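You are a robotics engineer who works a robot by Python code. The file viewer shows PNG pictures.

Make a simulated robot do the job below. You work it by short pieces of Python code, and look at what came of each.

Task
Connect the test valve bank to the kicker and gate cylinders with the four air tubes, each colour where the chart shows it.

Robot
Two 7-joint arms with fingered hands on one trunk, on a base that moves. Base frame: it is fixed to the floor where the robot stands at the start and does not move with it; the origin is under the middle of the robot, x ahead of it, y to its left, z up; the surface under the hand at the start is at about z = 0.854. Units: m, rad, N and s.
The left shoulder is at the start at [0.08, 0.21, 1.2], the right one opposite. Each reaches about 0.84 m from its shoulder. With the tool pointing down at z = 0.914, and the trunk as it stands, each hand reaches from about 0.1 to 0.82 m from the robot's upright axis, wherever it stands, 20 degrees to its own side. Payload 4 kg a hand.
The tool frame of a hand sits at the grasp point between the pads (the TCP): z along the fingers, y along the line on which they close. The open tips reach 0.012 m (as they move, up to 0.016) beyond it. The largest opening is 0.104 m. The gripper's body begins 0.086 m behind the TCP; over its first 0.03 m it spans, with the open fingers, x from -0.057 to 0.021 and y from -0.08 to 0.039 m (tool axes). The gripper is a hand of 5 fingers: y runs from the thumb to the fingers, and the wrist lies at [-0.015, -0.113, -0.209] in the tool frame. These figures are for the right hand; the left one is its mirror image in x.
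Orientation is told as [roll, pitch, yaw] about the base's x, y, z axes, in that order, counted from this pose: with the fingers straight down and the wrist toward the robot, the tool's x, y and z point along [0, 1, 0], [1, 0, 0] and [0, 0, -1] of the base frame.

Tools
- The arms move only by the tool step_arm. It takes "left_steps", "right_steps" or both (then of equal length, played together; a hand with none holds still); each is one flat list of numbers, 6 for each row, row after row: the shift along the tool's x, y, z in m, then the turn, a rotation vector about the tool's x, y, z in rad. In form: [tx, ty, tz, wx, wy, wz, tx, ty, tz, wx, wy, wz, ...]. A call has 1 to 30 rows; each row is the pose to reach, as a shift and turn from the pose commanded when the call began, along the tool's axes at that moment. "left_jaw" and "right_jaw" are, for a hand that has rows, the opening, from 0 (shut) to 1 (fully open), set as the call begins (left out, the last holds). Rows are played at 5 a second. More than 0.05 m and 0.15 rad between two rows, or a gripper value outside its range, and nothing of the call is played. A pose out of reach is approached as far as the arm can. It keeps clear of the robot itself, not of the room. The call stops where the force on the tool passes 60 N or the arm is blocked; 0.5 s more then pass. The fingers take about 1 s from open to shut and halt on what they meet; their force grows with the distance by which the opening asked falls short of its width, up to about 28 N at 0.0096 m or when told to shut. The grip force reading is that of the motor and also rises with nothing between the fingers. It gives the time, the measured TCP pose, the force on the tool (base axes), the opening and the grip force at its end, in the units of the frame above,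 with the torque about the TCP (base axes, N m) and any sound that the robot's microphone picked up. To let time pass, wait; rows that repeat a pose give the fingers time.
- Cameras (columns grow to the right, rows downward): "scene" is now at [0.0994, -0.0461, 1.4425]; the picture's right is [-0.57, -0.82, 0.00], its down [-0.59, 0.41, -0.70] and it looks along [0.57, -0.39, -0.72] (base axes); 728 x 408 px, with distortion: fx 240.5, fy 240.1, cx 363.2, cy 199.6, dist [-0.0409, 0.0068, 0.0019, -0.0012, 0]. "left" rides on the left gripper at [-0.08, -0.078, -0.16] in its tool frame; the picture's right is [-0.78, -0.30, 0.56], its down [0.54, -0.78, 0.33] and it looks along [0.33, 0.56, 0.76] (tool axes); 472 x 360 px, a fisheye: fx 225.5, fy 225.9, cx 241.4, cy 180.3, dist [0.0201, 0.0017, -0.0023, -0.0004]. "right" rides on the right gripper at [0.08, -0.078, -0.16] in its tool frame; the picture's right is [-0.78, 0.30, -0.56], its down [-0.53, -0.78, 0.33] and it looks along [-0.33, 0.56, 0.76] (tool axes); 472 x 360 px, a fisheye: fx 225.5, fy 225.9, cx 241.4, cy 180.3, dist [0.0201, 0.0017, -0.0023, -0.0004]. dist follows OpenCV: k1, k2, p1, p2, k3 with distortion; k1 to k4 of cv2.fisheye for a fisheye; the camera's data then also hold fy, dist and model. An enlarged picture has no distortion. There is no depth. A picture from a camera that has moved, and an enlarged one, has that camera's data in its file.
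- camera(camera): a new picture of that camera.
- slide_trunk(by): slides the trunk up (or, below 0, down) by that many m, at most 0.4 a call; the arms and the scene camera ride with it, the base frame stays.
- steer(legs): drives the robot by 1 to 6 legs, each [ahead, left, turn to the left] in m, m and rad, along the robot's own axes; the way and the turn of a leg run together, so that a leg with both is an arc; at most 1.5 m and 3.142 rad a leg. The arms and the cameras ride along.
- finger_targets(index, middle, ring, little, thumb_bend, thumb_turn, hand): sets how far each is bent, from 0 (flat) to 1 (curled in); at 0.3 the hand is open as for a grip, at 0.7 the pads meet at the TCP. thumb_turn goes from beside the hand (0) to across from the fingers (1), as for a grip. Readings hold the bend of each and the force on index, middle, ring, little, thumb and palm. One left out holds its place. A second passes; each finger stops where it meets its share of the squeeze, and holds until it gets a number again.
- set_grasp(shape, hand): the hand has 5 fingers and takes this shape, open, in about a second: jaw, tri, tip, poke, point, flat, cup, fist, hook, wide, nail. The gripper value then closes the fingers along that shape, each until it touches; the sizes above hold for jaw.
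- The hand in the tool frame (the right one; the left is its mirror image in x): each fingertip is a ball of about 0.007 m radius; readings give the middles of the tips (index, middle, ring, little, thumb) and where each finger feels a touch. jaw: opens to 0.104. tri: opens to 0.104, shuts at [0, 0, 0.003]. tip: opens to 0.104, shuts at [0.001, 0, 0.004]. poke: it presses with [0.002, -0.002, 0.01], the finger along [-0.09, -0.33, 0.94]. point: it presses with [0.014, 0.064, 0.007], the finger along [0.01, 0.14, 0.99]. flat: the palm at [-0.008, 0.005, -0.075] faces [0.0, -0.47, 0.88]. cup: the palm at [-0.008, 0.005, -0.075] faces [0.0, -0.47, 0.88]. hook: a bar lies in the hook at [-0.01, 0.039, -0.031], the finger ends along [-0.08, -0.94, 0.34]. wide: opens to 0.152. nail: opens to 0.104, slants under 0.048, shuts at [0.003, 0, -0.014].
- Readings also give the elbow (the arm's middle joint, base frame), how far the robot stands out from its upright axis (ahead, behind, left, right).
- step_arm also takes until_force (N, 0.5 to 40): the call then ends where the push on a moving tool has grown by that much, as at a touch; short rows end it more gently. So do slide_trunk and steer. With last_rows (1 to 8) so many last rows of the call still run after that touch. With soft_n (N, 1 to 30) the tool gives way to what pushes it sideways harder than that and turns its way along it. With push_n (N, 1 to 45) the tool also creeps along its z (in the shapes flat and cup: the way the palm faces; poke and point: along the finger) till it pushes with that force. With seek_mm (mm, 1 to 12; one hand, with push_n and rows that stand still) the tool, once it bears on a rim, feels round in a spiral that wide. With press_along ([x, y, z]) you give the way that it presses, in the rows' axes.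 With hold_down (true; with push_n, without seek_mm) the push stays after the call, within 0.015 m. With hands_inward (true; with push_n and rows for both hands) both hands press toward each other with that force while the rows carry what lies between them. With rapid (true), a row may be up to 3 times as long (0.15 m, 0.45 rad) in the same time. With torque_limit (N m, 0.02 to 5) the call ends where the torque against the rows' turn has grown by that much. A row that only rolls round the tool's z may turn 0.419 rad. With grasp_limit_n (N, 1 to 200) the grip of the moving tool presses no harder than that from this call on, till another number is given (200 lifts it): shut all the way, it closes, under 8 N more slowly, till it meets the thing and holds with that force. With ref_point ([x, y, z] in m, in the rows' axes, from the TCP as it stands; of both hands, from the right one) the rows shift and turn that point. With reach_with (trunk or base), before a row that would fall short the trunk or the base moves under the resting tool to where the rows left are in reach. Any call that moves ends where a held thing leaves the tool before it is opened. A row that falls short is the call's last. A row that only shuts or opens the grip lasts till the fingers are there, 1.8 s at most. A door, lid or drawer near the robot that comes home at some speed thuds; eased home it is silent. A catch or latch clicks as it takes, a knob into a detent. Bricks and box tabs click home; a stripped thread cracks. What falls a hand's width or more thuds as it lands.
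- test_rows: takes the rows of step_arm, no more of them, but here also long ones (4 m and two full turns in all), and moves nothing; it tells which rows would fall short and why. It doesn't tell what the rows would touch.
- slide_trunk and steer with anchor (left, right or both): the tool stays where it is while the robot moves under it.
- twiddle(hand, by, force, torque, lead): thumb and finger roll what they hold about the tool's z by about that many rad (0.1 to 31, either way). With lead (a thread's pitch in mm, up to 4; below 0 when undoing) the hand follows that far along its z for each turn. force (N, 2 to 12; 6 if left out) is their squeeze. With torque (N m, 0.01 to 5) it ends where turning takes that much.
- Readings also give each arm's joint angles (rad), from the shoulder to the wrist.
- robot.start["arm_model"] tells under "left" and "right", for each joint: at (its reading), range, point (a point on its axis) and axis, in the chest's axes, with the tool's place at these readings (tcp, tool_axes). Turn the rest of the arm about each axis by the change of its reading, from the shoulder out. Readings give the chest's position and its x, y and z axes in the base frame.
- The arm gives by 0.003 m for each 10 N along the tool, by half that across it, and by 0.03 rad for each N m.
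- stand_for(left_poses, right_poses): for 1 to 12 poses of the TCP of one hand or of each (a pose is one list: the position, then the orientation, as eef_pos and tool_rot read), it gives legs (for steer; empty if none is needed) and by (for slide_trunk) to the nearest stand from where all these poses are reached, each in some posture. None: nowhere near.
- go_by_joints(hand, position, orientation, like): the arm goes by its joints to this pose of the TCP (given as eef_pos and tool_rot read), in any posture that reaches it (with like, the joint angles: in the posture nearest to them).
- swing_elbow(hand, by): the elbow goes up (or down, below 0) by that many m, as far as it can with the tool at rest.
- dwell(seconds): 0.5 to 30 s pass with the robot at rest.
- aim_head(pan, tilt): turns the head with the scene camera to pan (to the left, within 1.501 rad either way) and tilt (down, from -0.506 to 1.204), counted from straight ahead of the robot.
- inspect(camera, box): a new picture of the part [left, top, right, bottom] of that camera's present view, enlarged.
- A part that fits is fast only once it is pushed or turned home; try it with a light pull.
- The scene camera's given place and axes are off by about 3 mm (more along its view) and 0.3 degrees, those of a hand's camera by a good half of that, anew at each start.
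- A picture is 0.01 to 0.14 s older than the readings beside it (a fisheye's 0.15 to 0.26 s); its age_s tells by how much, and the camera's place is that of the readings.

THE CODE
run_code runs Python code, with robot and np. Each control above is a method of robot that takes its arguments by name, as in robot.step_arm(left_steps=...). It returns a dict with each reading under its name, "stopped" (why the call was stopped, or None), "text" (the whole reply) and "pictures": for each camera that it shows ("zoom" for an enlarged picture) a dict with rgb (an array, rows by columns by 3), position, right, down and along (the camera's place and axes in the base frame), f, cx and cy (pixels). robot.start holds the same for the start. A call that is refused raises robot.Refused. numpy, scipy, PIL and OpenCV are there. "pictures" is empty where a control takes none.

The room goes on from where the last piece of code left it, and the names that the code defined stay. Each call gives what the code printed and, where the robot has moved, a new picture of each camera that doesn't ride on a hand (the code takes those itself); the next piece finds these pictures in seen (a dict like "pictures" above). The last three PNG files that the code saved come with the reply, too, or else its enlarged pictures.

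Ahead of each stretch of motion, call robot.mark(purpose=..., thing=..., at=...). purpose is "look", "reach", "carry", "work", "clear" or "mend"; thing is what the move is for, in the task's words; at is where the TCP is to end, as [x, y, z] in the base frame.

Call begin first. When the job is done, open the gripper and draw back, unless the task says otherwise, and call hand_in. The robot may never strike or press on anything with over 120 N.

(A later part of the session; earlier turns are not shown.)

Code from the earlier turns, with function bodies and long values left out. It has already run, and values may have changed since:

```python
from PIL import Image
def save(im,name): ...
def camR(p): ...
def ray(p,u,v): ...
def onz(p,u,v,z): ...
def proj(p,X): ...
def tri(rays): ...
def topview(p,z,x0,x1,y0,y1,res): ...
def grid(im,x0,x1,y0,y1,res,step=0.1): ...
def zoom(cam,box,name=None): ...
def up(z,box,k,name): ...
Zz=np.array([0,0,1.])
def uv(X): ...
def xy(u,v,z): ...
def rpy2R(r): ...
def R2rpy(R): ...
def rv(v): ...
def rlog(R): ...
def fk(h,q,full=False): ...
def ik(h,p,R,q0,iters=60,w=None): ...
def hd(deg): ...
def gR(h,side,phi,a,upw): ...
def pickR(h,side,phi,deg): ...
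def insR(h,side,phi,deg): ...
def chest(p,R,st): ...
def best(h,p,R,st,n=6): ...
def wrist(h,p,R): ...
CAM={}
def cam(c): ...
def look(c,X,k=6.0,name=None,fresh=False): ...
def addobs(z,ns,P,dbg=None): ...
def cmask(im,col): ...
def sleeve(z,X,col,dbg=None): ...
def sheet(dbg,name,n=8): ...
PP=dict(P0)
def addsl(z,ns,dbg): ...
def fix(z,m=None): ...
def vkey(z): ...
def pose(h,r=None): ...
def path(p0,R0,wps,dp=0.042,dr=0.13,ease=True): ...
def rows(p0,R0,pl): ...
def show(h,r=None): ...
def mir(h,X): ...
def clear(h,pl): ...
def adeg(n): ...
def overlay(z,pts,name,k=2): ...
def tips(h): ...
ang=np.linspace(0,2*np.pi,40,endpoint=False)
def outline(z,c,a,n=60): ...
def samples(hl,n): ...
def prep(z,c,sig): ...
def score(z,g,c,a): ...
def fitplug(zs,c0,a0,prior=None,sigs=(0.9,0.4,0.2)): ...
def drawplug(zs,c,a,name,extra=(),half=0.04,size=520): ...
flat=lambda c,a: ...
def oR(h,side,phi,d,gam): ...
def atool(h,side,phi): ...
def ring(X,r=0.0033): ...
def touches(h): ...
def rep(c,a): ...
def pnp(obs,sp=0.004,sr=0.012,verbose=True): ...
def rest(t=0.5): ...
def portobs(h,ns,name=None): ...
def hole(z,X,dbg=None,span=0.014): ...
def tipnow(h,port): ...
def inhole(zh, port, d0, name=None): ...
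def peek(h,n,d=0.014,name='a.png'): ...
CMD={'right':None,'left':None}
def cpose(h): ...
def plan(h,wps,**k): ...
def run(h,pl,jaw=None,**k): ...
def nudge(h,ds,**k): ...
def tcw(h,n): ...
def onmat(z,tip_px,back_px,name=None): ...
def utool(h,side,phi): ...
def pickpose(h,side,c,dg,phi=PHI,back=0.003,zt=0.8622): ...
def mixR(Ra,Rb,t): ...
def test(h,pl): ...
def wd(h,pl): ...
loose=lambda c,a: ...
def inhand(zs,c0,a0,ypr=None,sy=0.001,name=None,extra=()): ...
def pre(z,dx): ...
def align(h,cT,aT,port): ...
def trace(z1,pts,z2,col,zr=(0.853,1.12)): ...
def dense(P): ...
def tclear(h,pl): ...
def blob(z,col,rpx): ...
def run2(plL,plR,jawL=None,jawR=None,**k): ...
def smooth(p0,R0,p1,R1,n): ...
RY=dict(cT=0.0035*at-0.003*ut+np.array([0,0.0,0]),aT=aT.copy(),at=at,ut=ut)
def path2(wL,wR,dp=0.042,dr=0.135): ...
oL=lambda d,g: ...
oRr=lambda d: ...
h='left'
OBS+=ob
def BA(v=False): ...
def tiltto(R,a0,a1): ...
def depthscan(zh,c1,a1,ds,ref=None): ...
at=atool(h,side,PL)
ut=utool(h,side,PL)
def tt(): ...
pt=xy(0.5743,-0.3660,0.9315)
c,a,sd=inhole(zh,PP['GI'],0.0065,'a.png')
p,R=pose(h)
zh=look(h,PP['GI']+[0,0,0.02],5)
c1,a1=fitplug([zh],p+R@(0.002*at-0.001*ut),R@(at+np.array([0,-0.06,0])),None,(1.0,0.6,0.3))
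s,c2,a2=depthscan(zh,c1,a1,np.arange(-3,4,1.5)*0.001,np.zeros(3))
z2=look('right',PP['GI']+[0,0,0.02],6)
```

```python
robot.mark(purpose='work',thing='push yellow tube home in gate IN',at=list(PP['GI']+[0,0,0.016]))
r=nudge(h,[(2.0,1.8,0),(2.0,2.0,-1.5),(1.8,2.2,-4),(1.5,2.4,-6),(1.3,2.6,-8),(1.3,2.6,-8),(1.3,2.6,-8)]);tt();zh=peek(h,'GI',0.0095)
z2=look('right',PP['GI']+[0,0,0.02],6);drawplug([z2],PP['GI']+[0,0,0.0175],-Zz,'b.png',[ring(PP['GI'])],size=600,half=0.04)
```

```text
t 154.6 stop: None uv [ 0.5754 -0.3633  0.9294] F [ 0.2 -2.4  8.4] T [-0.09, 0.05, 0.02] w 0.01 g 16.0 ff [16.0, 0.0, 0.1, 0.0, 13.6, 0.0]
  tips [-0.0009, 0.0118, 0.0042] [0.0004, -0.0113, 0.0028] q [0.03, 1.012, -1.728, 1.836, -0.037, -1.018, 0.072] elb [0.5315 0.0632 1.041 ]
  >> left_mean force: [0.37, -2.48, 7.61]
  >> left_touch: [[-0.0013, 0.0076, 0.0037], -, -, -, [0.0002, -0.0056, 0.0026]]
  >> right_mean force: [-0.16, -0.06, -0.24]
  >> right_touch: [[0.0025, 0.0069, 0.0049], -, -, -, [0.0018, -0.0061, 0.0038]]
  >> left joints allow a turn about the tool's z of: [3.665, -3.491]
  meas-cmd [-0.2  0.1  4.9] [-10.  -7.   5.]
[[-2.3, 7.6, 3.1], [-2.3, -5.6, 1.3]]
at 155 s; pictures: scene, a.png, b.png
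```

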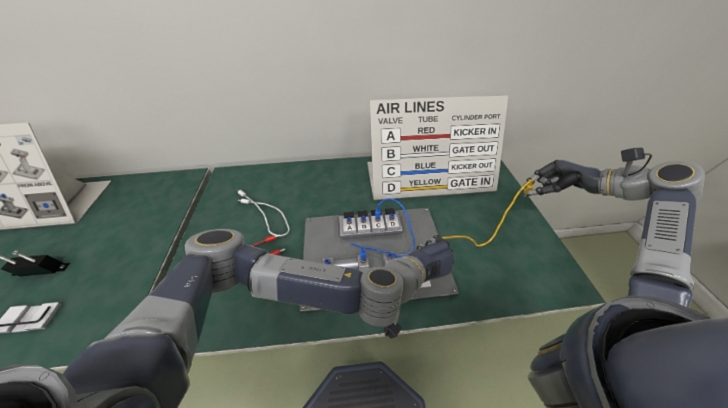

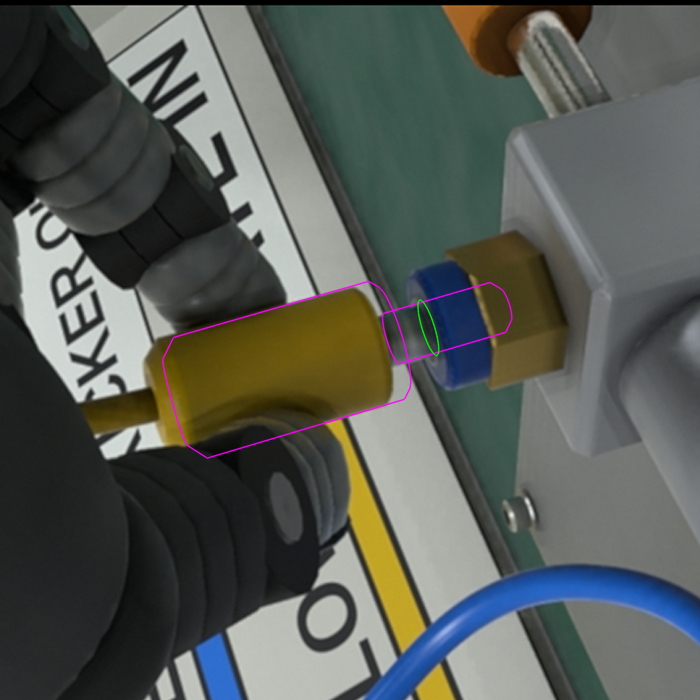

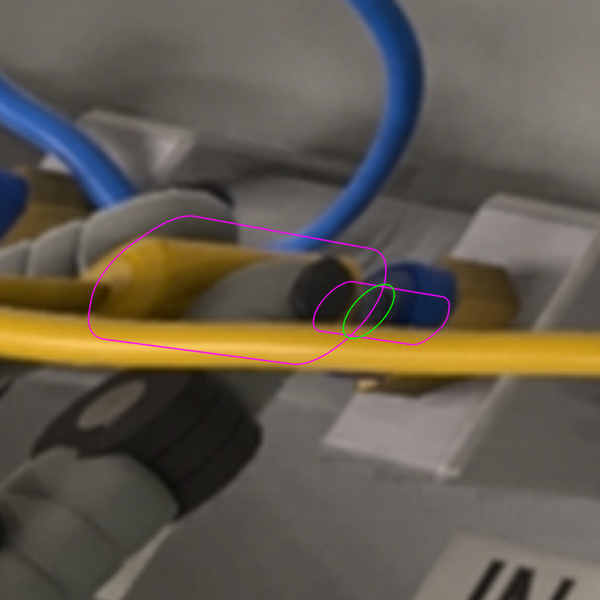

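```python
r=nudge(h,[(0.03*d,0.05*d,-d) for d in [0,3,6,9,11,13,14,14,14]],jaw=0,grasp_limit_n=200);tt();zh=peek(h,'GI',0.014)
```

```text
t 156.5 stop: None uv [ 0.5775 -0.3641  0.9197] F [ 1.3 -1.2 19.2] T [-0.17, 0.09, 0.04] w 0.0088 g 27.5 ff [28.6, 0.0, 0.0, 0.0, 26.9, 0.0]
  tips [-0.0009, 0.0118, 0.0042] [0.0036, -0.0089, 0.0027] q [0.038, 0.984, -1.745, 1.813, -0.082, -0.99, 0.084] elb [0.526  0.0655 1.0343]
  >> left_mean force: [1.37, -2.68, 18.88]
  >> left_touch: [[-0.0007, 0.0089, 0.003], -, -, -, [0.0028, -0.0053, 0.0018]]
  >> right_mean force: [-0.17, -0.23, -0.39]
  >> right_touch: [[0.0017, 0.0072, 0.0043], -, -, -, [0.0023, -0.0074, 0.0036]]
  >> left joints allow a turn about the tool's z of: [3.665, -3.316]
  >> heard: snap
  meas-cmd [ 1.5 -1.4  9.2] [-18. -14.   2.]
[[-2.1, 8.9, 2.3], [-3.1, -5.3, -1.3]]
at 157 s; pictures: scene, a.png
```

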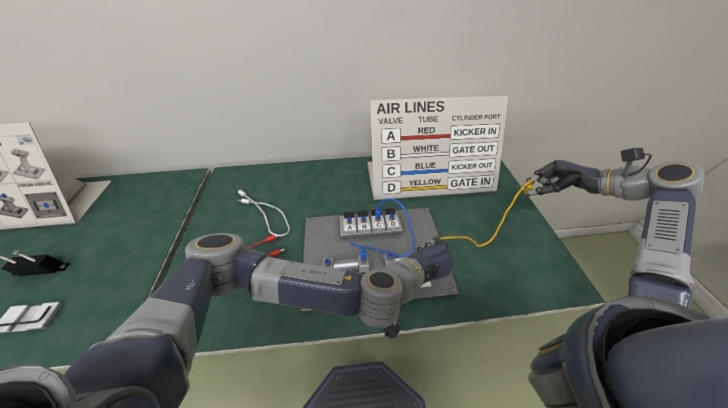

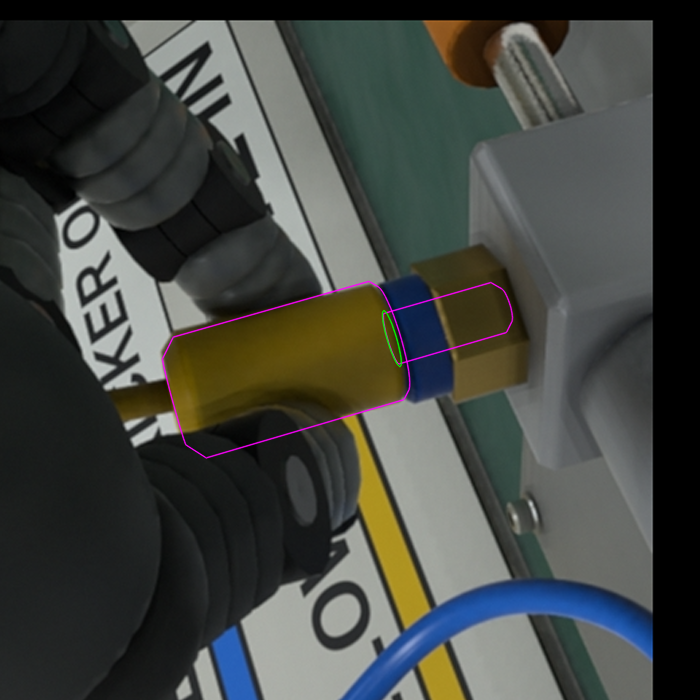

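```python
p,R=cpose('left');q0=xy(0.5765,-0.3645,0.9205)
robot.mark(purpose='clear',thing='yellow plug at gate IN',at=list(xy(0.68,-0.08,1.10)))
r=run('left',[(q0,R),(q0+[0,0,0.001],R)],jaw=0.27)
RLw=insR('left','index',50,160)
wL=[(q0+0.032*hd(170)+[0,0,0.012],R),(xy(0.55,-0.315,1.01),mixR(R,RLw,.3)),(xy(0.61,-0.20,1.08),mixR(R,RLw,.7)),(xy(0.68,-0.08,1.10),RLw)]
h='right';side='little';at,ut,cT,aT=RY['at'],RY['ut'],RY['cT'],RY['aT']
p,R=pose(h);zs=[look(h,p,5),look('scene',p)];cT,aT=inhand(zs,cT,aT,sy=0.002,name='a.png')
RD=tiltto(oRr(-68),oRr(-68)@aT,-Zz);pe=PP['D']+[0,0,0.012]-RD@(cT+0.027*aT);pR,RR=cpose('right')
wR=[(pR+xy(0.003,0.01,0),RR),(xy(0.69,-0.56,0.995),mixR(RR,RD,.35)),(xy(0.708,-0.41,0.975),mixR(RR,RD,.85)),(pe,RD)]
plL,plR=path2(wL,wR,dp=0.032);plL+=[plL[-1]]*2;plR+=[plR[-1]]*2
for hh,pl in (('left',plL),('right',plR)): clear(hh,pl);tclear(hh,pl);wd(hh,pl)
print(run2(plL,plR,test=True))
```

```text
t 157.4 stop: None uv [ 0.5762 -0.3657  0.9208] F [-0.5  0.6 -0.7] T [-0.01, 0.03, 0.01] w 0.0246 g 0.0 ff [0.0, 0.1, 0.0, 0.1, 0.0, 0.0]
  tips [-0.0001, 0.0196, 0.0038] [0.003, -0.018, 0.0018] q [0.026, 1.002, -1.731, 1.819, -0.038, -1.009, 0.068] elb [0.5274 0.0612 1.04  ]
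  >> right_touch: [[0.0017, 0.0073, 0.0038], -, -, -, [0.0004, -0.007, 0.0031]]
  >> left joints allow a turn about the tool's z of: [3.665, -3.316]
  meas-cmd [-0.3 -1.2 -0.7] [-4. -1.  5.]
centre along 0.1 y 0.2 up -3.9  axis y 0.005 up 0.126 score [np.float64(0.36), np.float64(0.48)] touch up/y/along [array([-3.9,  7.3,  1.5]), array([-2.5, -7. ,  1.9])]
17 rows {'table': (0.069, 'cam', 0), 'wall': (0.352, 'litDIP', 16), 'chart': (0.208, 'litDIP', 10), 'valves': (0.13, 'midDIP', 0), 'cyl': (0.033, 'idxPIP', 0)}
 tube blue (0.023, 'thtip', 0)
wrist-shoulder [0.33, 0.31, 0.28, 0.27, 0.25, 0.24, 0.23, 0.23, 0.23, 0.24, 0.25, 0.26, 0.28, 0.3, 0.31, 0.31, 0.31]
17 rows {'table': (0.085, 'litDIP', 14), 'wall': (0.262, 'litMCP', 10), 'chart': (0.041, 'litMCP', 10), 'valves': (0.037, 'ringDIP', 14), 'cyl': (0.097, 'thumb', 16)}
 tube blue (0.02, 'thIP', 16)
wrist-shoulder [0.49, 0.48, 0.48, 0.47, 0.47, 0.47, 0.46, 0.46, 0.46, 0.45, 0.45, 0.44, 0.44, 0.43, 0.43, 0.43, 0.43]
every row is in reach
left fingertips at the last pose, as now bent (base frame): [[0.603, -0.321, 1.097], [0.585, -0.277, 1.142], [0.591, -0.278, 1.16], [0.594, -0.28, 1.173], [0.628, -0.292, 1.1]]
right fingertips at the last pose, as now bent (base frame): [[0.565, -0.523, 0.945], [0.554, -0.58, 0.975], [0.552, -0.594, 0.966], [0.552, -0.606, 0.959], [0.542, -0.526, 0.944]]
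at 157 s; pictures: scene, a.png
```

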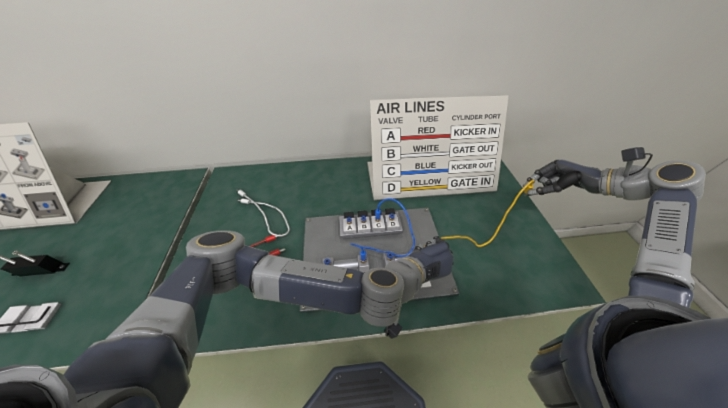

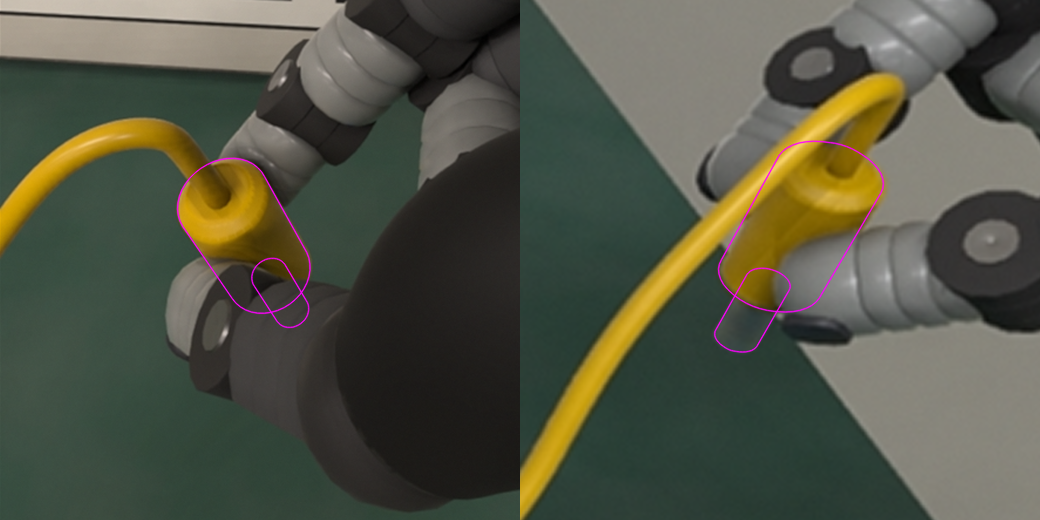

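```python
robot.mark(purpose='carry',thing='yellow tube, second end to valve D',at=list(PP['D']+[0,0,0.016]))
r=run2(plL,plR)
p,R=pose(h)
zs=[look(h,p-[0,0,0.015],4),look('scene',p-[0,0,0.015]),look('left',p-[0,0,0.015])]
drawplug(zs,p+R@cT,R@aT,'a.png',[ring(PP['D'])],0.04,size=440)
z=look('scene',xy(0.62,-0.36,0.93),3,'c.png');up(CAM['left'],(0,0,472,360),2,'b.png')
```

```text
t 161.7 stop: None uv [ 0.6792 -0.0788  1.1005] F [0.6 1.  0. ] T [0.06, 0.0, -0.01] w 0.029 g 0.0 ff [0.0, 0.0, 0.1, 0.0, 0.0, 0.0]
  tips [-0.0008, 0.0213, 0.0041] [0.0005, -0.0221, 0.0032] q [1.065, 1.391, -1.257, 1.939, 1.815, -0.93, -1.438] elb [0.3979 0.3023 1.1391]
  >> left_mean force: [-0.05, 0.13, 0.09]
  >> right_mean force: [0.14, -0.01, -0.05]
  >> right_touch: [[0.0006, 0.007, 0.0041], -, -, -, [0.0003, -0.0071, 0.0027]]
  >> left joints allow a turn about the tool's z of: [1.222, -5.236]
  >> right joints allow a turn about the tool's z of: [2.618, -1.396]
t 161.7 stop: None uv [ 0.7007 -0.3111  0.945 ] F [-0.  -0.5 -0.2] T [0.01, 0.03, -0.01] w 0.0089 g 8.9 ff [8.7, 0.0, 0.0, 0.1, 8.7, 0.1]
  tips [0.0014, 0.0104, 0.0036] [0.0011, -0.0118, 0.0033] q [0.915, 0.717, -0.944, 1.417, 1.527, -1.339, 0.026] elb [ 0.3766 -0.5419  0.9691]
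  >> left_mean force: [-0.05, 0.13, 0.09]
  >> right_mean force: [0.14, -0.01, -0.05]
  >> right_touch: [[0.0006, 0.007, 0.0041], -, -, -, [0.0003, -0.0071, 0.0027]]
  >> left joints allow a turn about the tool's z of: [1.222, -5.236]
  >> right joints allow a turn about the tool's z of: [2.618, -1.396]
at 162 s; pictures: scene, a.png, c.png, b.png
```

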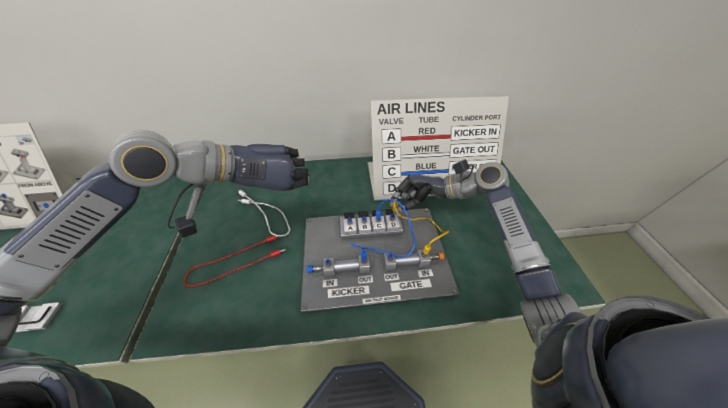

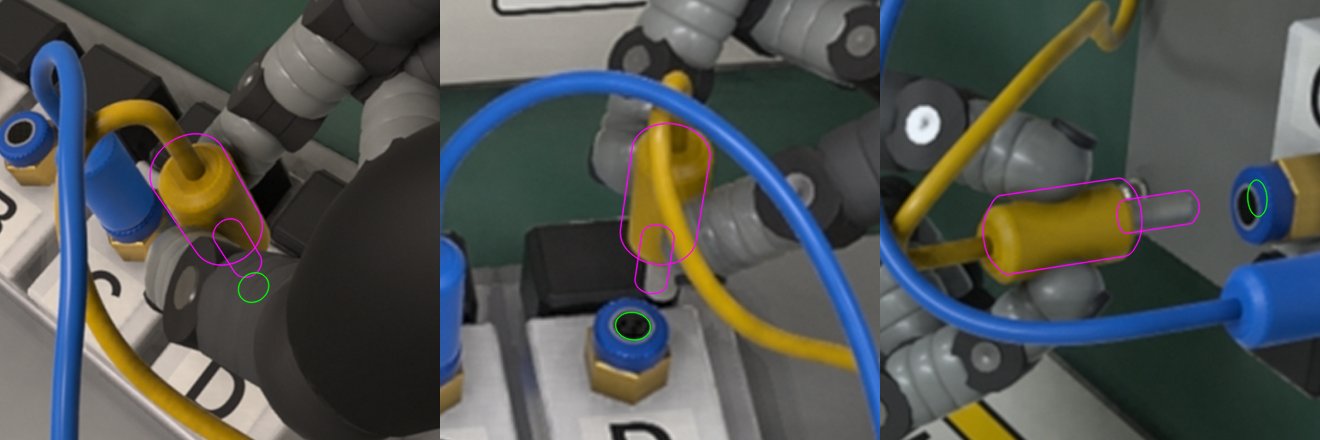

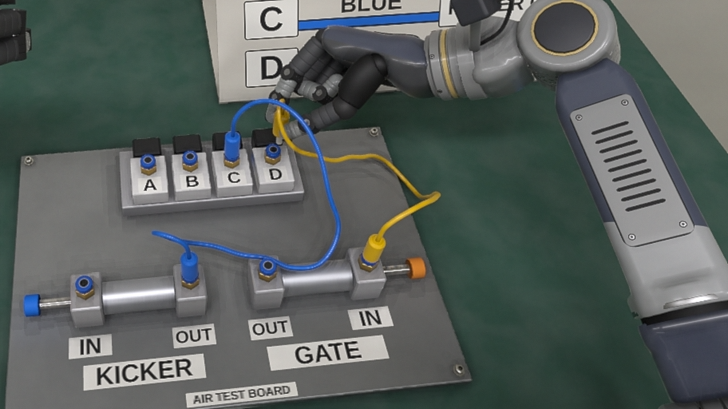

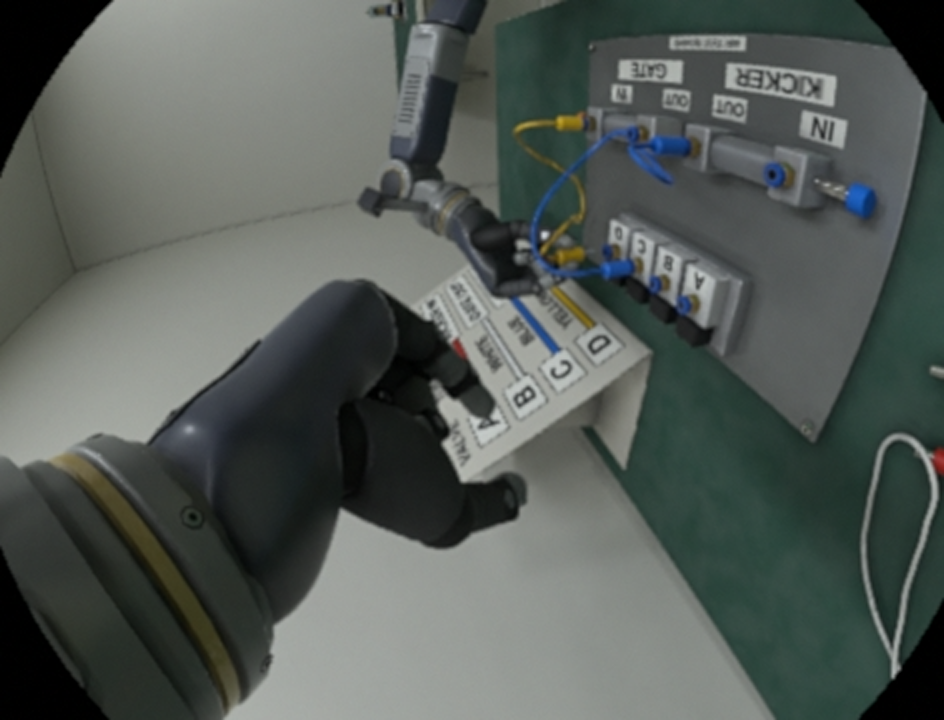

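```python
def reg(c,ns,sp=0.0012,sr=0.003):
    ob=portobs(c,ns) if c!='scene' else None
    if c=='scene':
        n0=len(OBS);cam('scene')
        for n in ns: addobs(look('scene',PP[n]),[n],PP)
        ob=OBS[n0:];del OBS[n0:];sp,sr=0.0005,0.002
    return pnp(ob,sp,sr) if ob else np.zeros(6)
DX={'right':reg('right',['A','B','KI','GO']),'scene':reg('scene',['A','B','D']),'left':reg('left',['A','B','D','KI'])}
X=p-[0,0,0.012];zs=[pre(look(c,X,5 if c=='right' else 6),DX[c]) for c in ('right','scene','left')]
cT,aT=inhand(zs,cT+R.T@xy(0,-0.001,-0.001),aT,sy=0.004);drawplug(zs,p+R@cT,R@aT,'a.png',[ring(PP['D'])],0.033,size=440)
print('tip-port',tipnow(h,PP['D']),uv(R@aT))
```

```text
right A [243.9237 235.3678] [-7.1184  4.102 ]
right B [240.0641 233.9499] [-8.1091  5.5962]
right GO [261.5519 205.6801] [-10.8777   7.4625]
pnp [ 0.2 -0.6 -0.1  1.4 -0.5 -0.8] res mm [[-0.04, -0.0], [0.01, -0.03], [0.03, 0.02]]
scene A [361.7547 201.0014] [-2.4699 -2.7892]
scene B [360.7391 200.577 ] [-2.7236 -3.2623]
scene D [358.7092 200.4408] [-3.1046 -3.4884]
pnp [ 0.   0.   0.1 -0.1  0.1 -0.2] res mm [[0.08, -0.04], [0.04, 0.07], [-0.12, -0.03]]
left A [200.4978 248.7391] [-10.5997   0.1079]
left B [204.481  250.1613] [-9.3161  0.5162]
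left D [209.1892 250.9253] [-7.791   0.1882]
left KI [176.0022 272.7658] [-12.7297   4.1481]
pnp [ 0.7 -0.6 -1.6  1.5  1.   0.1] res mm [[0.01, 0.03], [-0.06, -0.07], [-0.01, 0.04], [0.07, -0.02]]
centre along 1.0 y 0.0 up -2.4  axis y -0.036 up 0.131 score [np.float64(0.47), np.float64(0.68), np.float64(0.49)] touch up/y/along [array([-3.3,  7. ,  2.5]), array([-2.1, -7.1,  1.7])]
tip-port [ 0.  -4.2 10.7] [-0.0348 -0.0205 -0.9992]
at 162 s; pictures: a.png
```

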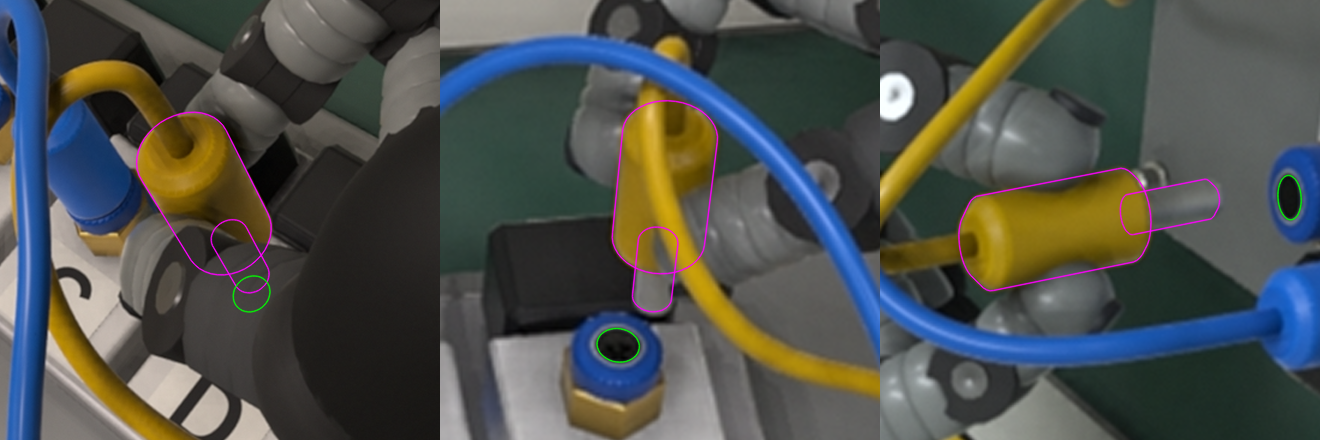

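```python
CMD[h]=None;A_=align(h,cT,aT,PP['D'])
robot.mark(purpose='work',thing='push yellow tube into valve D',at=list(A_(-0.014)[0]))
r=run(h,[A_(d) for d in [0.007,0.003,0.003,0.003]])
def fit3(n,cams=('scene','left'),name='a.png',c0=None,a0=None,own=True,pr=None):
    p,R=pose(h);c0=p+R@cT if c0 is None else c0;a0=R@aT if a0 is None else a0
    zs=[pre(look(c,c0+0.008*a0,6),DX[c]) for c in cams]
    c,a=fitplug(zs,c0,a0,pr);drawplug(zs,c,a,name,[ring(PP[n])],0.033,size=500)
    print('tip-port',np.round(uv(c+0.027*a-PP[n])*1000,1),'centre-port',np.round(uv(c-PP[n])*1000,1),'axis',np.round(uv(a),3));return c,a
c,a=fit3('D');tt()
```

```text
t 162.6 stop: None uv [ 0.6985 -0.3066  0.9374] F [-0.6 -0.1 -0.2] T [-0.01, 0.0, -0.02] w 0.0081 g 9.1 ff [9.1, 0.0, 0.0, 0.0, 9.0, 0.1]
  tips [0.0014, 0.0104, 0.0036] [-0.0001, -0.0114, 0.0027] q [0.922, 0.679, -0.942, 1.417, 1.529, -1.323, -0.028] elb [ 0.3672 -0.5345  0.9612]
  >> left_mean force: [-0.02, 0.2, -0.21]
  >> right_mean force: [-0.04, 0.4, -0.56]
  >> right_touch: [[0.0009, 0.007, 0.0034], -, -, -, [0.0001, -0.0076, 0.0029]]
  >> right joints allow a turn about the tool's z of: [2.618, -1.396]
  meas-cmd [-1.2  0.9  0.1] [-1.  5.  4.]
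tip-port [0.7 0.8 1.3] centre-port [ 0.1  0.2 28.2] axis [ 0.021  0.022 -1.   ]
[[-3.0, 7.0, 1.8], [-2.1, -7.6, 2.0]]
at 163 s; pictures: scene, a.png
```

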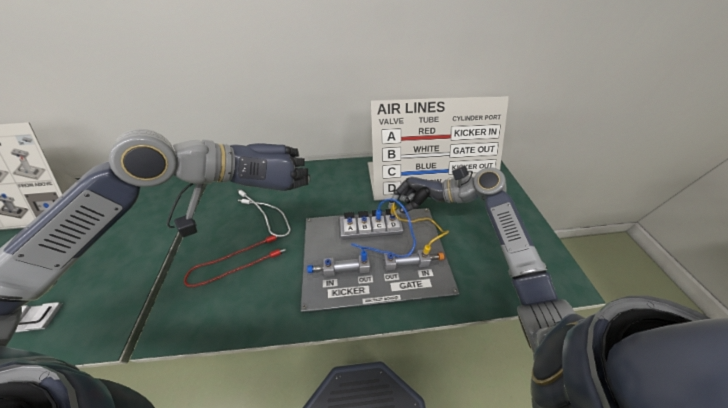

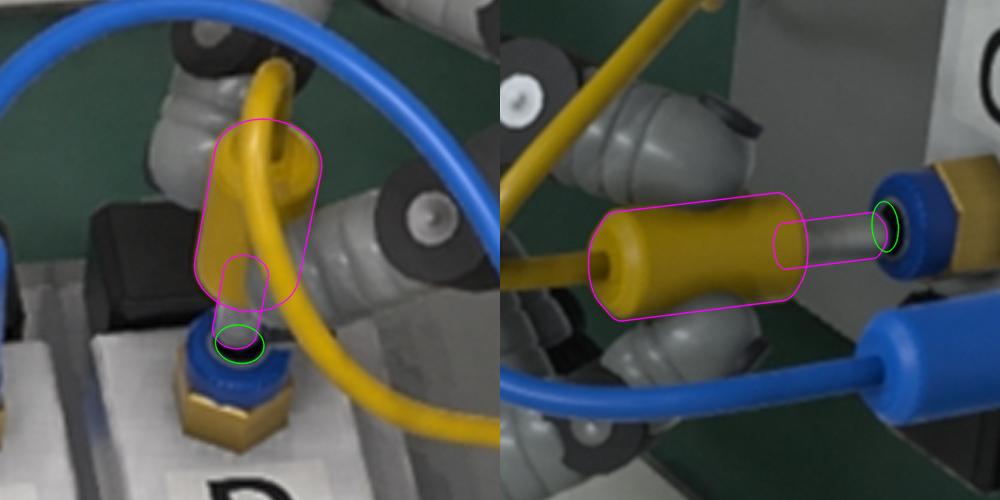

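```python
r=nudge(h,[(-0.4,-0.4,-2),(-0.4,-0.3,-4.5),(-0.3,-0.2,-6)])
r=nudge(h,[(0,0.3,-2.5),(0,0.6,-5),(0,0.8,-7),(0,0.8,-7),(0,0.8,-7)],jaw=0,grasp_limit_n=15)
c,a=fit3('D',c0=PP['D']+[0,0,0.018],a0=-Zz);tt()
```

```text
t 163.6 stop: None uv [ 0.698  -0.3069  0.9326] F [-1.3 -0.6  0.9] T [0.0, 0.02, 0.0] w 0.0073 g 8.6 ff [9.3, 0.0, 0.0, 0.1, 9.4, 0.0]
  tips [0.0014, 0.0104, 0.0036] [0.001, -0.0121, 0.0029] q [0.922, 0.67, -0.944, 1.408, 1.527, -1.321, -0.042] elb [ 0.3665 -0.5358  0.9604]
  >> right_touch: [[0.0011, 0.0068, 0.0036], -, -, -, [0.001, -0.007, 0.0027]]
  >> right joints allow a turn about the tool's z of: [2.618, -1.396]
  meas-cmd [-1.4  0.8  1.3] [-1.  5.  4.]
t 165.1 stop: None uv [ 0.6963 -0.2987  0.9277] F [-4.   8.6  6.9] T [-0.07, -0.05, -0.01] w 0.0063 g 15.4 ff [14.4, 0.0, 0.0, 0.0, 11.7, 0.0]
  tips [0.0017, 0.003, 0.0011] [0.0012, -0.0061, 0.0009] q [0.916, 0.656, -0.949, 1.405, 1.522, -1.312, -0.052] elb [ 0.365  -0.5299  0.9561]
  >> left_mean force: [0.2, 0.28, 0.16]
  >> right_mean force: [-1.88, 4.21, 3.59]
  >> right_touch: [[0.001, 0.0034, -0.004], -, -, -, [-0.0002, -0.0041, -0.0046]]
  >> right joints allow a turn about the tool's z of: [2.618, -1.396]
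  meas-cmd [-3.1  8.2  3.4] [ 0.  2. 12.]
tip-port [-4.3  1.9 -6.3] centre-port [-0.2  0.5 20.4] axis [-0.154  0.054 -0.987]
[[2.1, 3.4, -3.5], [3.4, -4.1, -3.1]]
at 165 s; pictures: scene, a.png
```

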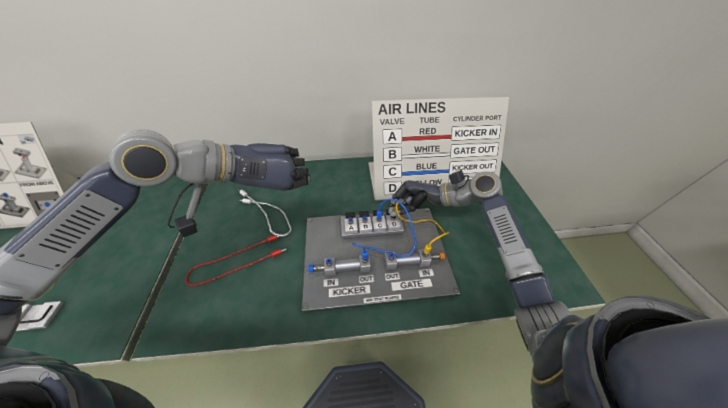

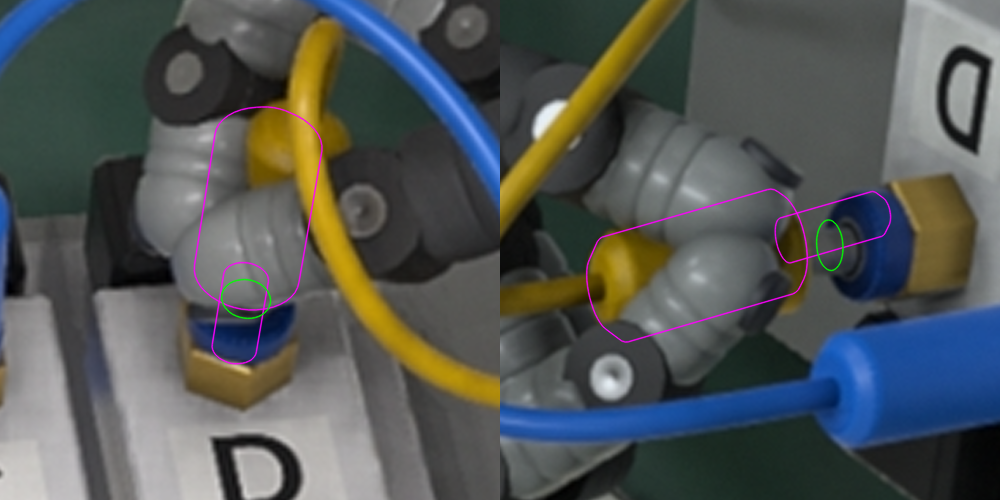

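```python
robot.mark(purpose='mend',thing='grip the yellow plug in valve D anew',at=list(PP['D']+[0,0,0.026]))
p,R=cpose(h);NR=np.array([0.0009,-0.0003,0.0038])
def upw_(R):
    w=-R[:,2].copy();w[2]=0;return w/np.linalg.norm(w)
pt=PP['D']+[0,0,0.024]+0.0006*upw_(R)-R@NR;print(uv(pt))
r=run(h,[(p+[0,0,0.004],R),(0.5*(p+pt)+[0,0,0.003],R),(pt,R),(pt,R),(pt,R)],jaw=0.19)
DX['left']=reg('left',['A','B','KI']);DX['scene']=reg('scene',['A','B'])
c,a=fit3('D',c0=PP['D']+[0,0,0.022],a0=-Zz)
def relN(c,a):
    p,R=pose(h);N=p+R@mir(h,NR);w=upw_(R);x=c+a*((N-c)@a)
    print('axis rel. neutral: deep',round((x-N)@w*1000,1),'y',round((x-N)@R[:,1]*1000,1),'pinch above centre',round(-(N-c)@a*1000,1))
relN(c,a);relN(PP['D']+[0,0,0.022],-Zz)
```

```text
[ 0.7005 -0.3088  0.9322]
t 166.6 stop: None uv [ 0.6993 -0.3067  0.9328] F [ 0.6 -0.3  0.5] T [0.0, 0.0, -0.01] w 0.0223 g 0.1 ff [0.0, 0.0, 0.1, 0.0, 0.0, 0.0]
  tips [0.0001, 0.0176, 0.0042] [-0.0002, -0.0176, 0.0027] q [0.918, 0.672, -0.937, 1.405, 1.525, -1.323, -0.042] elb [ 0.3666 -0.5377  0.9576]
  >> left_mean force: [-0.06, 0.2, 0.19]
  >> right_mean force: [0.19, -0.03, -0.22]
  >> right joints allow a turn about the tool's z of: [2.618, -1.396]
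  meas-cmd [-1.2  2.1  0.6] [-1.  5.  5.]
left A [208.0613 241.9847] [-3.4059 -5.507 ]
left B [210.6818 243.9231] [-3.266 -5.654]
left KI [186.2593 263.4222] [-3.0821 -4.3889]
pnp [ 0.1  0.3  0.6 -0.1 -0.1  0.4] res mm [[-0.02, -0.01], [0.03, -0.01], [-0.01, 0.03]]
scene A [361.1842 200.9929] [-2.9542 -2.7944]
scene B [360.2595 200.7296] [-3.112 -3.111]
pnp [ 0.   0.   0.  -0.   0.5  0. ] res mm [[0.05, -0.02], [-0.04, 0.02]]
tip-port [ 0.2 -0.4 -6.2] centre-port [ 0.4 -1.9 20.7] axis [-0.008  0.054 -0.999]
axis rel. neutral: deep 3.9 y -0.0 pinch above centre 3.6
axis rel. neutral: deep 1.8 y 0.4 pinch above centre 2.6
at 167 s; pictures: scene, a.png
```

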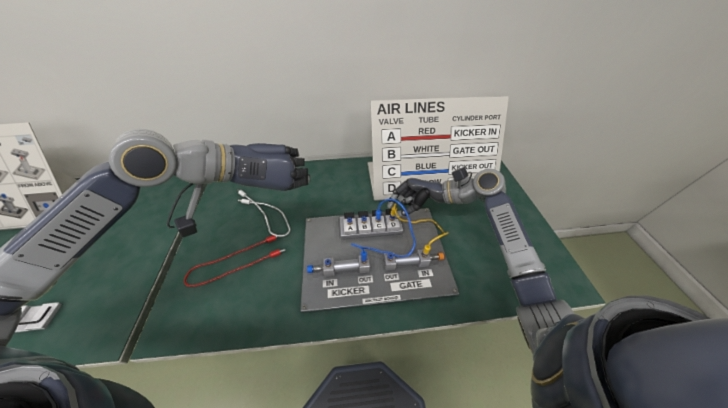

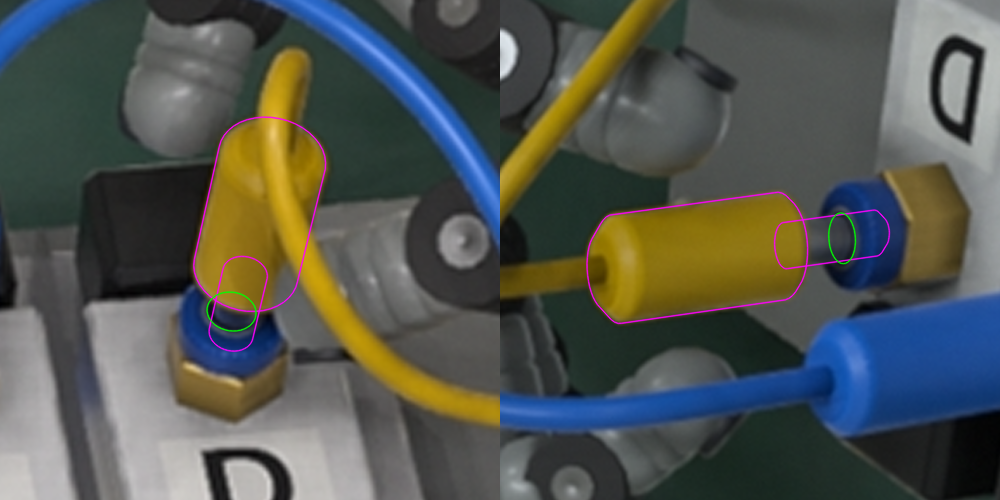

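```python
p,R=cpose(h);d=0.0042*upw_(R)+[0,0,-0.001]
r=run(h,[(p+d,R)]*3)
def tipview(n,c,a,cams=('scene','left'),name='a.png'):
    zs=[pre(look(k,c+0.008*a,6),DX[k]) for k in cams];ims=[]
    for z in zs:
        ex=[]
        for t in tips(h):
            vd=t-z['position'];vd/=np.linalg.norm(vd);e1=np.cross(vd,Zz);e1/=np.linalg.norm(e1);e2=np.cross(vd,e1);ex.append(t+0.0065*(np.cos(ang)[:,None]*e1+np.sin(ang)[:,None]*e2))
        drawplug([z],c,a,'tmp.jpg',ex+[ring(PP[n])],0.035,size=520);ims.append(np.array(Image.open('tmp.jpg')))
    save(np.hstack(ims),name)
tipview('D',c,a);relN(c,a)
```

```text
t 167.3 stop: None uv [ 0.7    -0.3126  0.9313] F [-0.2  1.7  0.4] T [-0.02, 0.01, 0.0] w 0.0223 g 0.0 ff [0.0, 0.0, 0.1, 0.1, 0.1, 0.0]
  tips [0.0003, 0.0174, 0.0045] [-0.0002, -0.0176, 0.0027] q [0.929, 0.689, -0.951, 1.396, 1.545, -1.319, -0.047] elb [ 0.3727 -0.5353  0.9584]
  >> left_mean force: [-0.17, -0.24, -0.28]
  >> right_mean force: [0.28, -0.26, 0.27]
  >> right joints allow a turn about the tool's z of: [2.618, -1.396]
  meas-cmd [-2.   0.1  0.1] [-1.  5.  5.]
axis rel. neutral: deep -1.9 y 1.6 pinch above centre 2.5
at 167 s; pictures: scene, a.png
```

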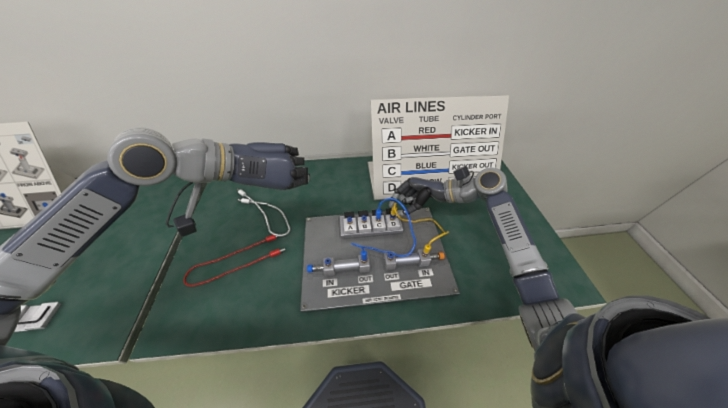

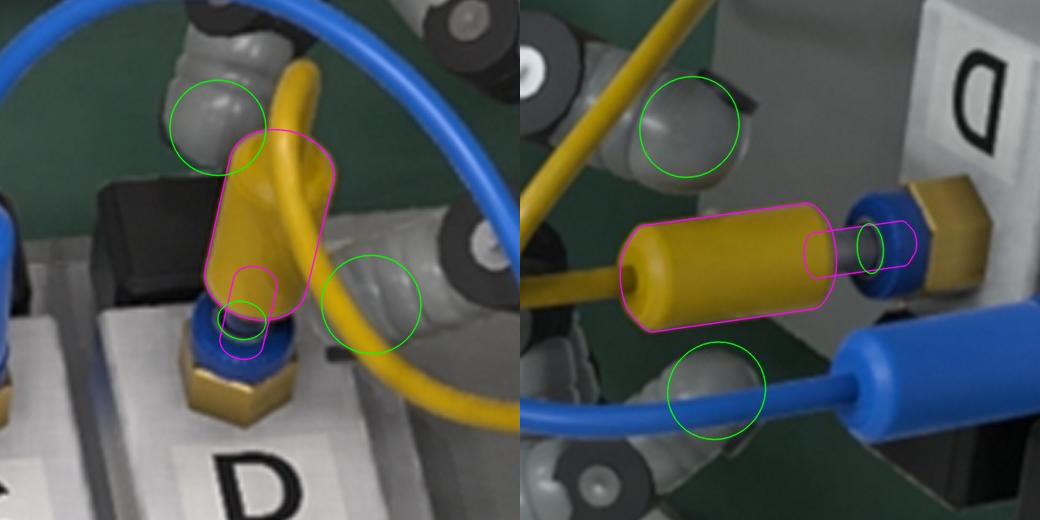

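```python
p,R=cpose(h);d=-0.0005*upw_(R)+0.001*R[:,1]
r=run(h,[(p+d,R)]*6,jaw=0,grasp_limit_n=16);tt()
c,a=fit3('D',c0=c,a0=a);relN(c,a)
```

```text
t 169.0 stop: None uv [ 0.7009 -0.3109  0.9314] F [-0.9 -1.  -0.5] T [-0.04, 0.05, -0.02] w 0.0106 g 16.3 ff [11.8, 0.0, 0.0, 0.0, 13.9, 0.0]
  tips [0.003, 0.0107, 0.004] [0.0003, -0.0123, 0.0021] q [0.923, 0.691, -0.951, 1.393, 1.543, -1.318, -0.044] elb [ 0.3684 -0.5409  0.9589]
  >> left_mean force: [-0.01, 0.33, 0.05]
  >> right_mean force: [-0.58, -0.06, 0.07]
  >> right_touch: [[0.0035, 0.0079, 0.0037], -, -, -, [0.0009, -0.0067, 0.0037]]
  >> right joints allow a turn about the tool's z of: [2.618, -1.396]
  meas-cmd [-1.8  1.   0.1] [-4.  5.  4.]
[[-5.1, 7.9, 0.1], [-3.3, -6.7, 2.0]]
tip-port [-3.3  2.1 -6. ] centre-port [ 0.5 -0.7 20.6] axis [-0.138  0.105 -0.985]
axis rel. neutral: deep -1.5 y 0.9 pinch above centre 2.8
at 169 s; pictures: scene, a.png
```

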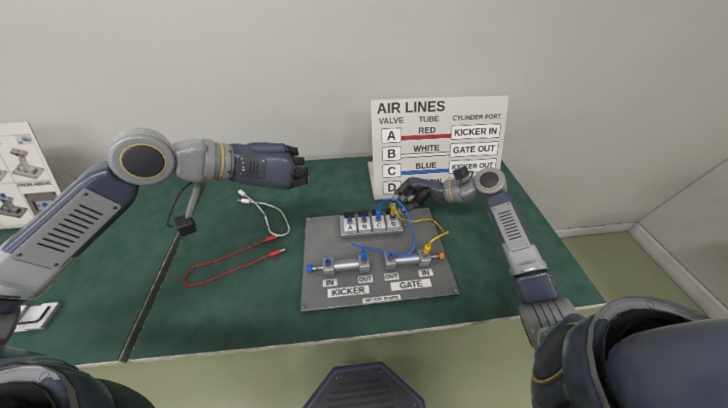

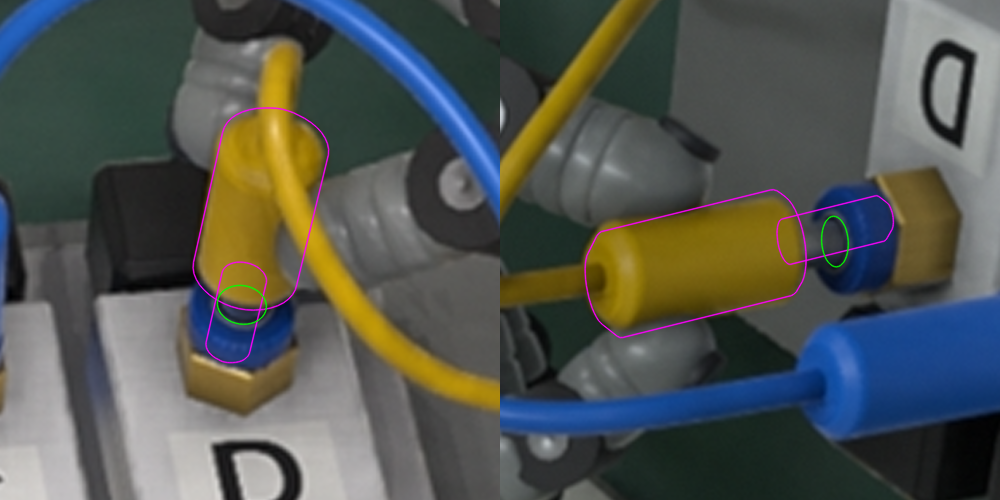

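```python
def thru(n): return lambda c,a:(np.linalg.norm(np.cross(PP[n]-c,a))/0.0005)**2*0.1
c,a=fit3('D',c0=PP['D']+xy(0.0005,-0.001,0.021),a0=-Zz+xy(-0.02,0.04,0),pr=thru('D'));relN(c,a)
```

```text
tip-port [-0.   0.1 -6. ] centre-port [ 0.2 -0.5 21. ] axis [-0.009  0.024 -1.   ]
axis rel. neutral: deep -2.1 y 0.5 pinch above centre 2.2
at 169 s; pictures: a.png
```

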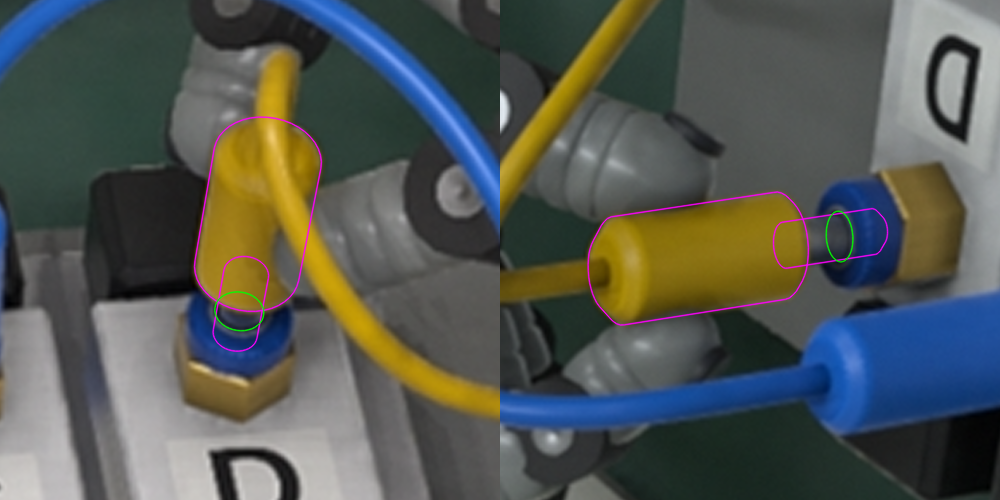

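```python
robot.mark(purpose='work',thing='push yellow tube home in valve D',at=list(PP['D']+[0,0,0.018]))
r=nudge(h,[(-0.03*d,0.12*d+0.3,-d) for d in [2,4.5,7,7,7]]);tt()
c,a=fit3('D',c0=PP['D']+[0,0,0.018],a0=-Zz,pr=thru('D'));relN(c,a)
```

```text
t 170.1 stop: None uv [ 0.701  -0.3107  0.9277] F [ 0.4 -2.2  5.2] T [-0.02, 0.01, 0.04] w 0.0106 g 16.1 ff [12.7, 0.0, 0.1, 0.0, 15.3, 0.0]
  tips [0.003, 0.0107, 0.004] [0.0022, -0.0106, 0.0035] q [0.922, 0.682, -0.949, 1.382, 1.545, -1.312, -0.059] elb [ 0.368  -0.5385  0.9601]
  >> left_mean force: [0.03, -0.08, 0.51]
  >> right_mean force: [-1.53, -1.5, 5.43]
  >> right_touch: [[0.0044, 0.0075, 0.0049], -, -, -, [0.0011, -0.0076, 0.0029]]
  >> right joints allow a turn about the tool's z of: [2.618, -1.396]
  meas-cmd [-1.6  0.1  3.4] [1. 3. 4.]
[[-6.6, 7.5, 0.4], [-2.8, -7.6, 1.3]]
tip-port [-0.4  0.1 -8.6] centre-port [ 0.8 -0.2 18.4] axis [-0.047  0.011 -0.999]
axis rel. neutral: deep -2.0 y 1.1 pinch above centre 1.1
at 170 s; pictures: scene, a.png
```

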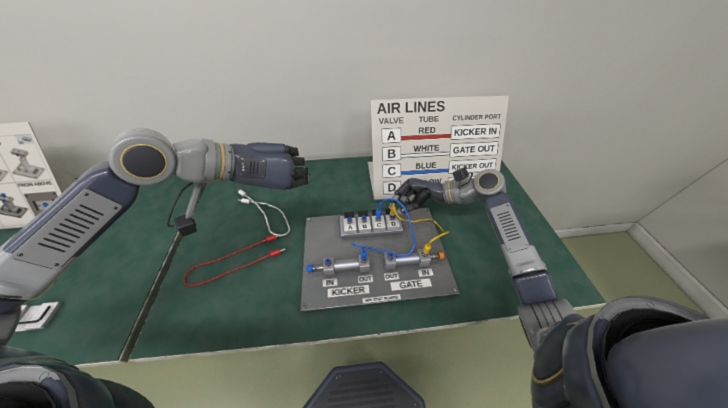

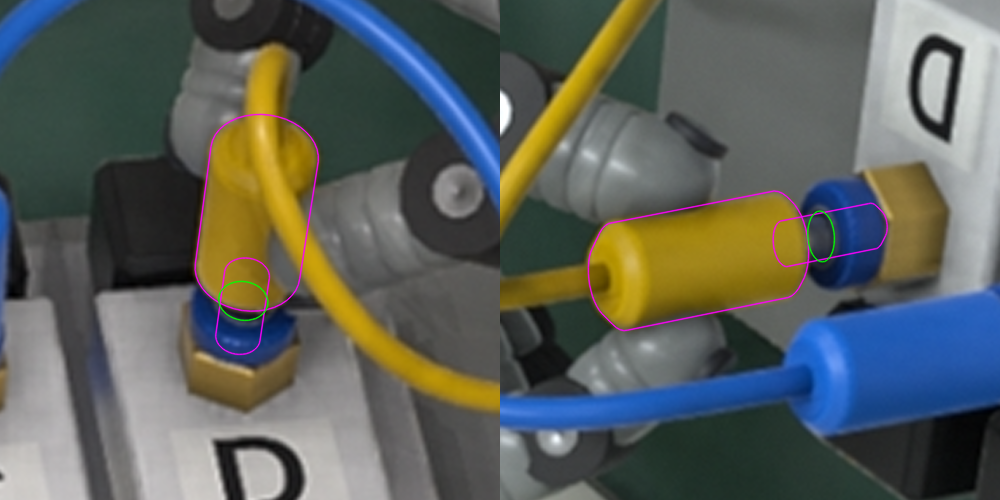

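```python
r=nudge(h,[(-0.08*d-0.4,0.10*d,-d) for d in [1,4,7,10,12.5,14,14,14]],jaw=0,grasp_limit_n=24);tt()
c,a=fit3('D',c0=PP['D']+[0,0,0.014],a0=-Zz,pr=thru('D'));relN(c,a)
```

```text
t 171.9 stop: None uv [ 0.7006 -0.3108  0.9208] F [ 0.4 -4.4 17.6] T [0.07, -0.02, 0.02] w 0.0104 g 24.0 ff [21.0, 0.0, 0.0, 0.0, 22.2, 0.0]
  tips [0.0022, 0.0104, 0.0036] [0.0039, -0.0113, 0.0019] q [0.923, 0.663, -0.948, 1.367, 1.543, -1.306, -0.093] elb [ 0.366  -0.5318  0.9564]
  >> left_mean force: [-0.12, 0.39, -0.21]
  >> right_mean force: [0.16, -3.79, 16.64]
  >> right_touch: [[0.0026, 0.0066, 0.0041], -, -, -, [0.0051, -0.0068, 0.0042]]
  >> right joints allow a turn about the tool's z of: [2.618, -1.396]
  >> heard: snap
  meas-cmd [-0.4 -1.4 10.5] [11. -6. -1.]
[[-4.7, 6.6, 1.1], [-6.6, -6.8, -0.6]]
tip-port [ -0.8  -0.3 -15.3] centre-port [ 0.8  0.2 11.6] axis [-0.06  -0.018 -0.998]
axis rel. neutral: deep -2.4 y 1.6 pinch above centre 0.9
at 172 s; pictures: scene, a.png
```

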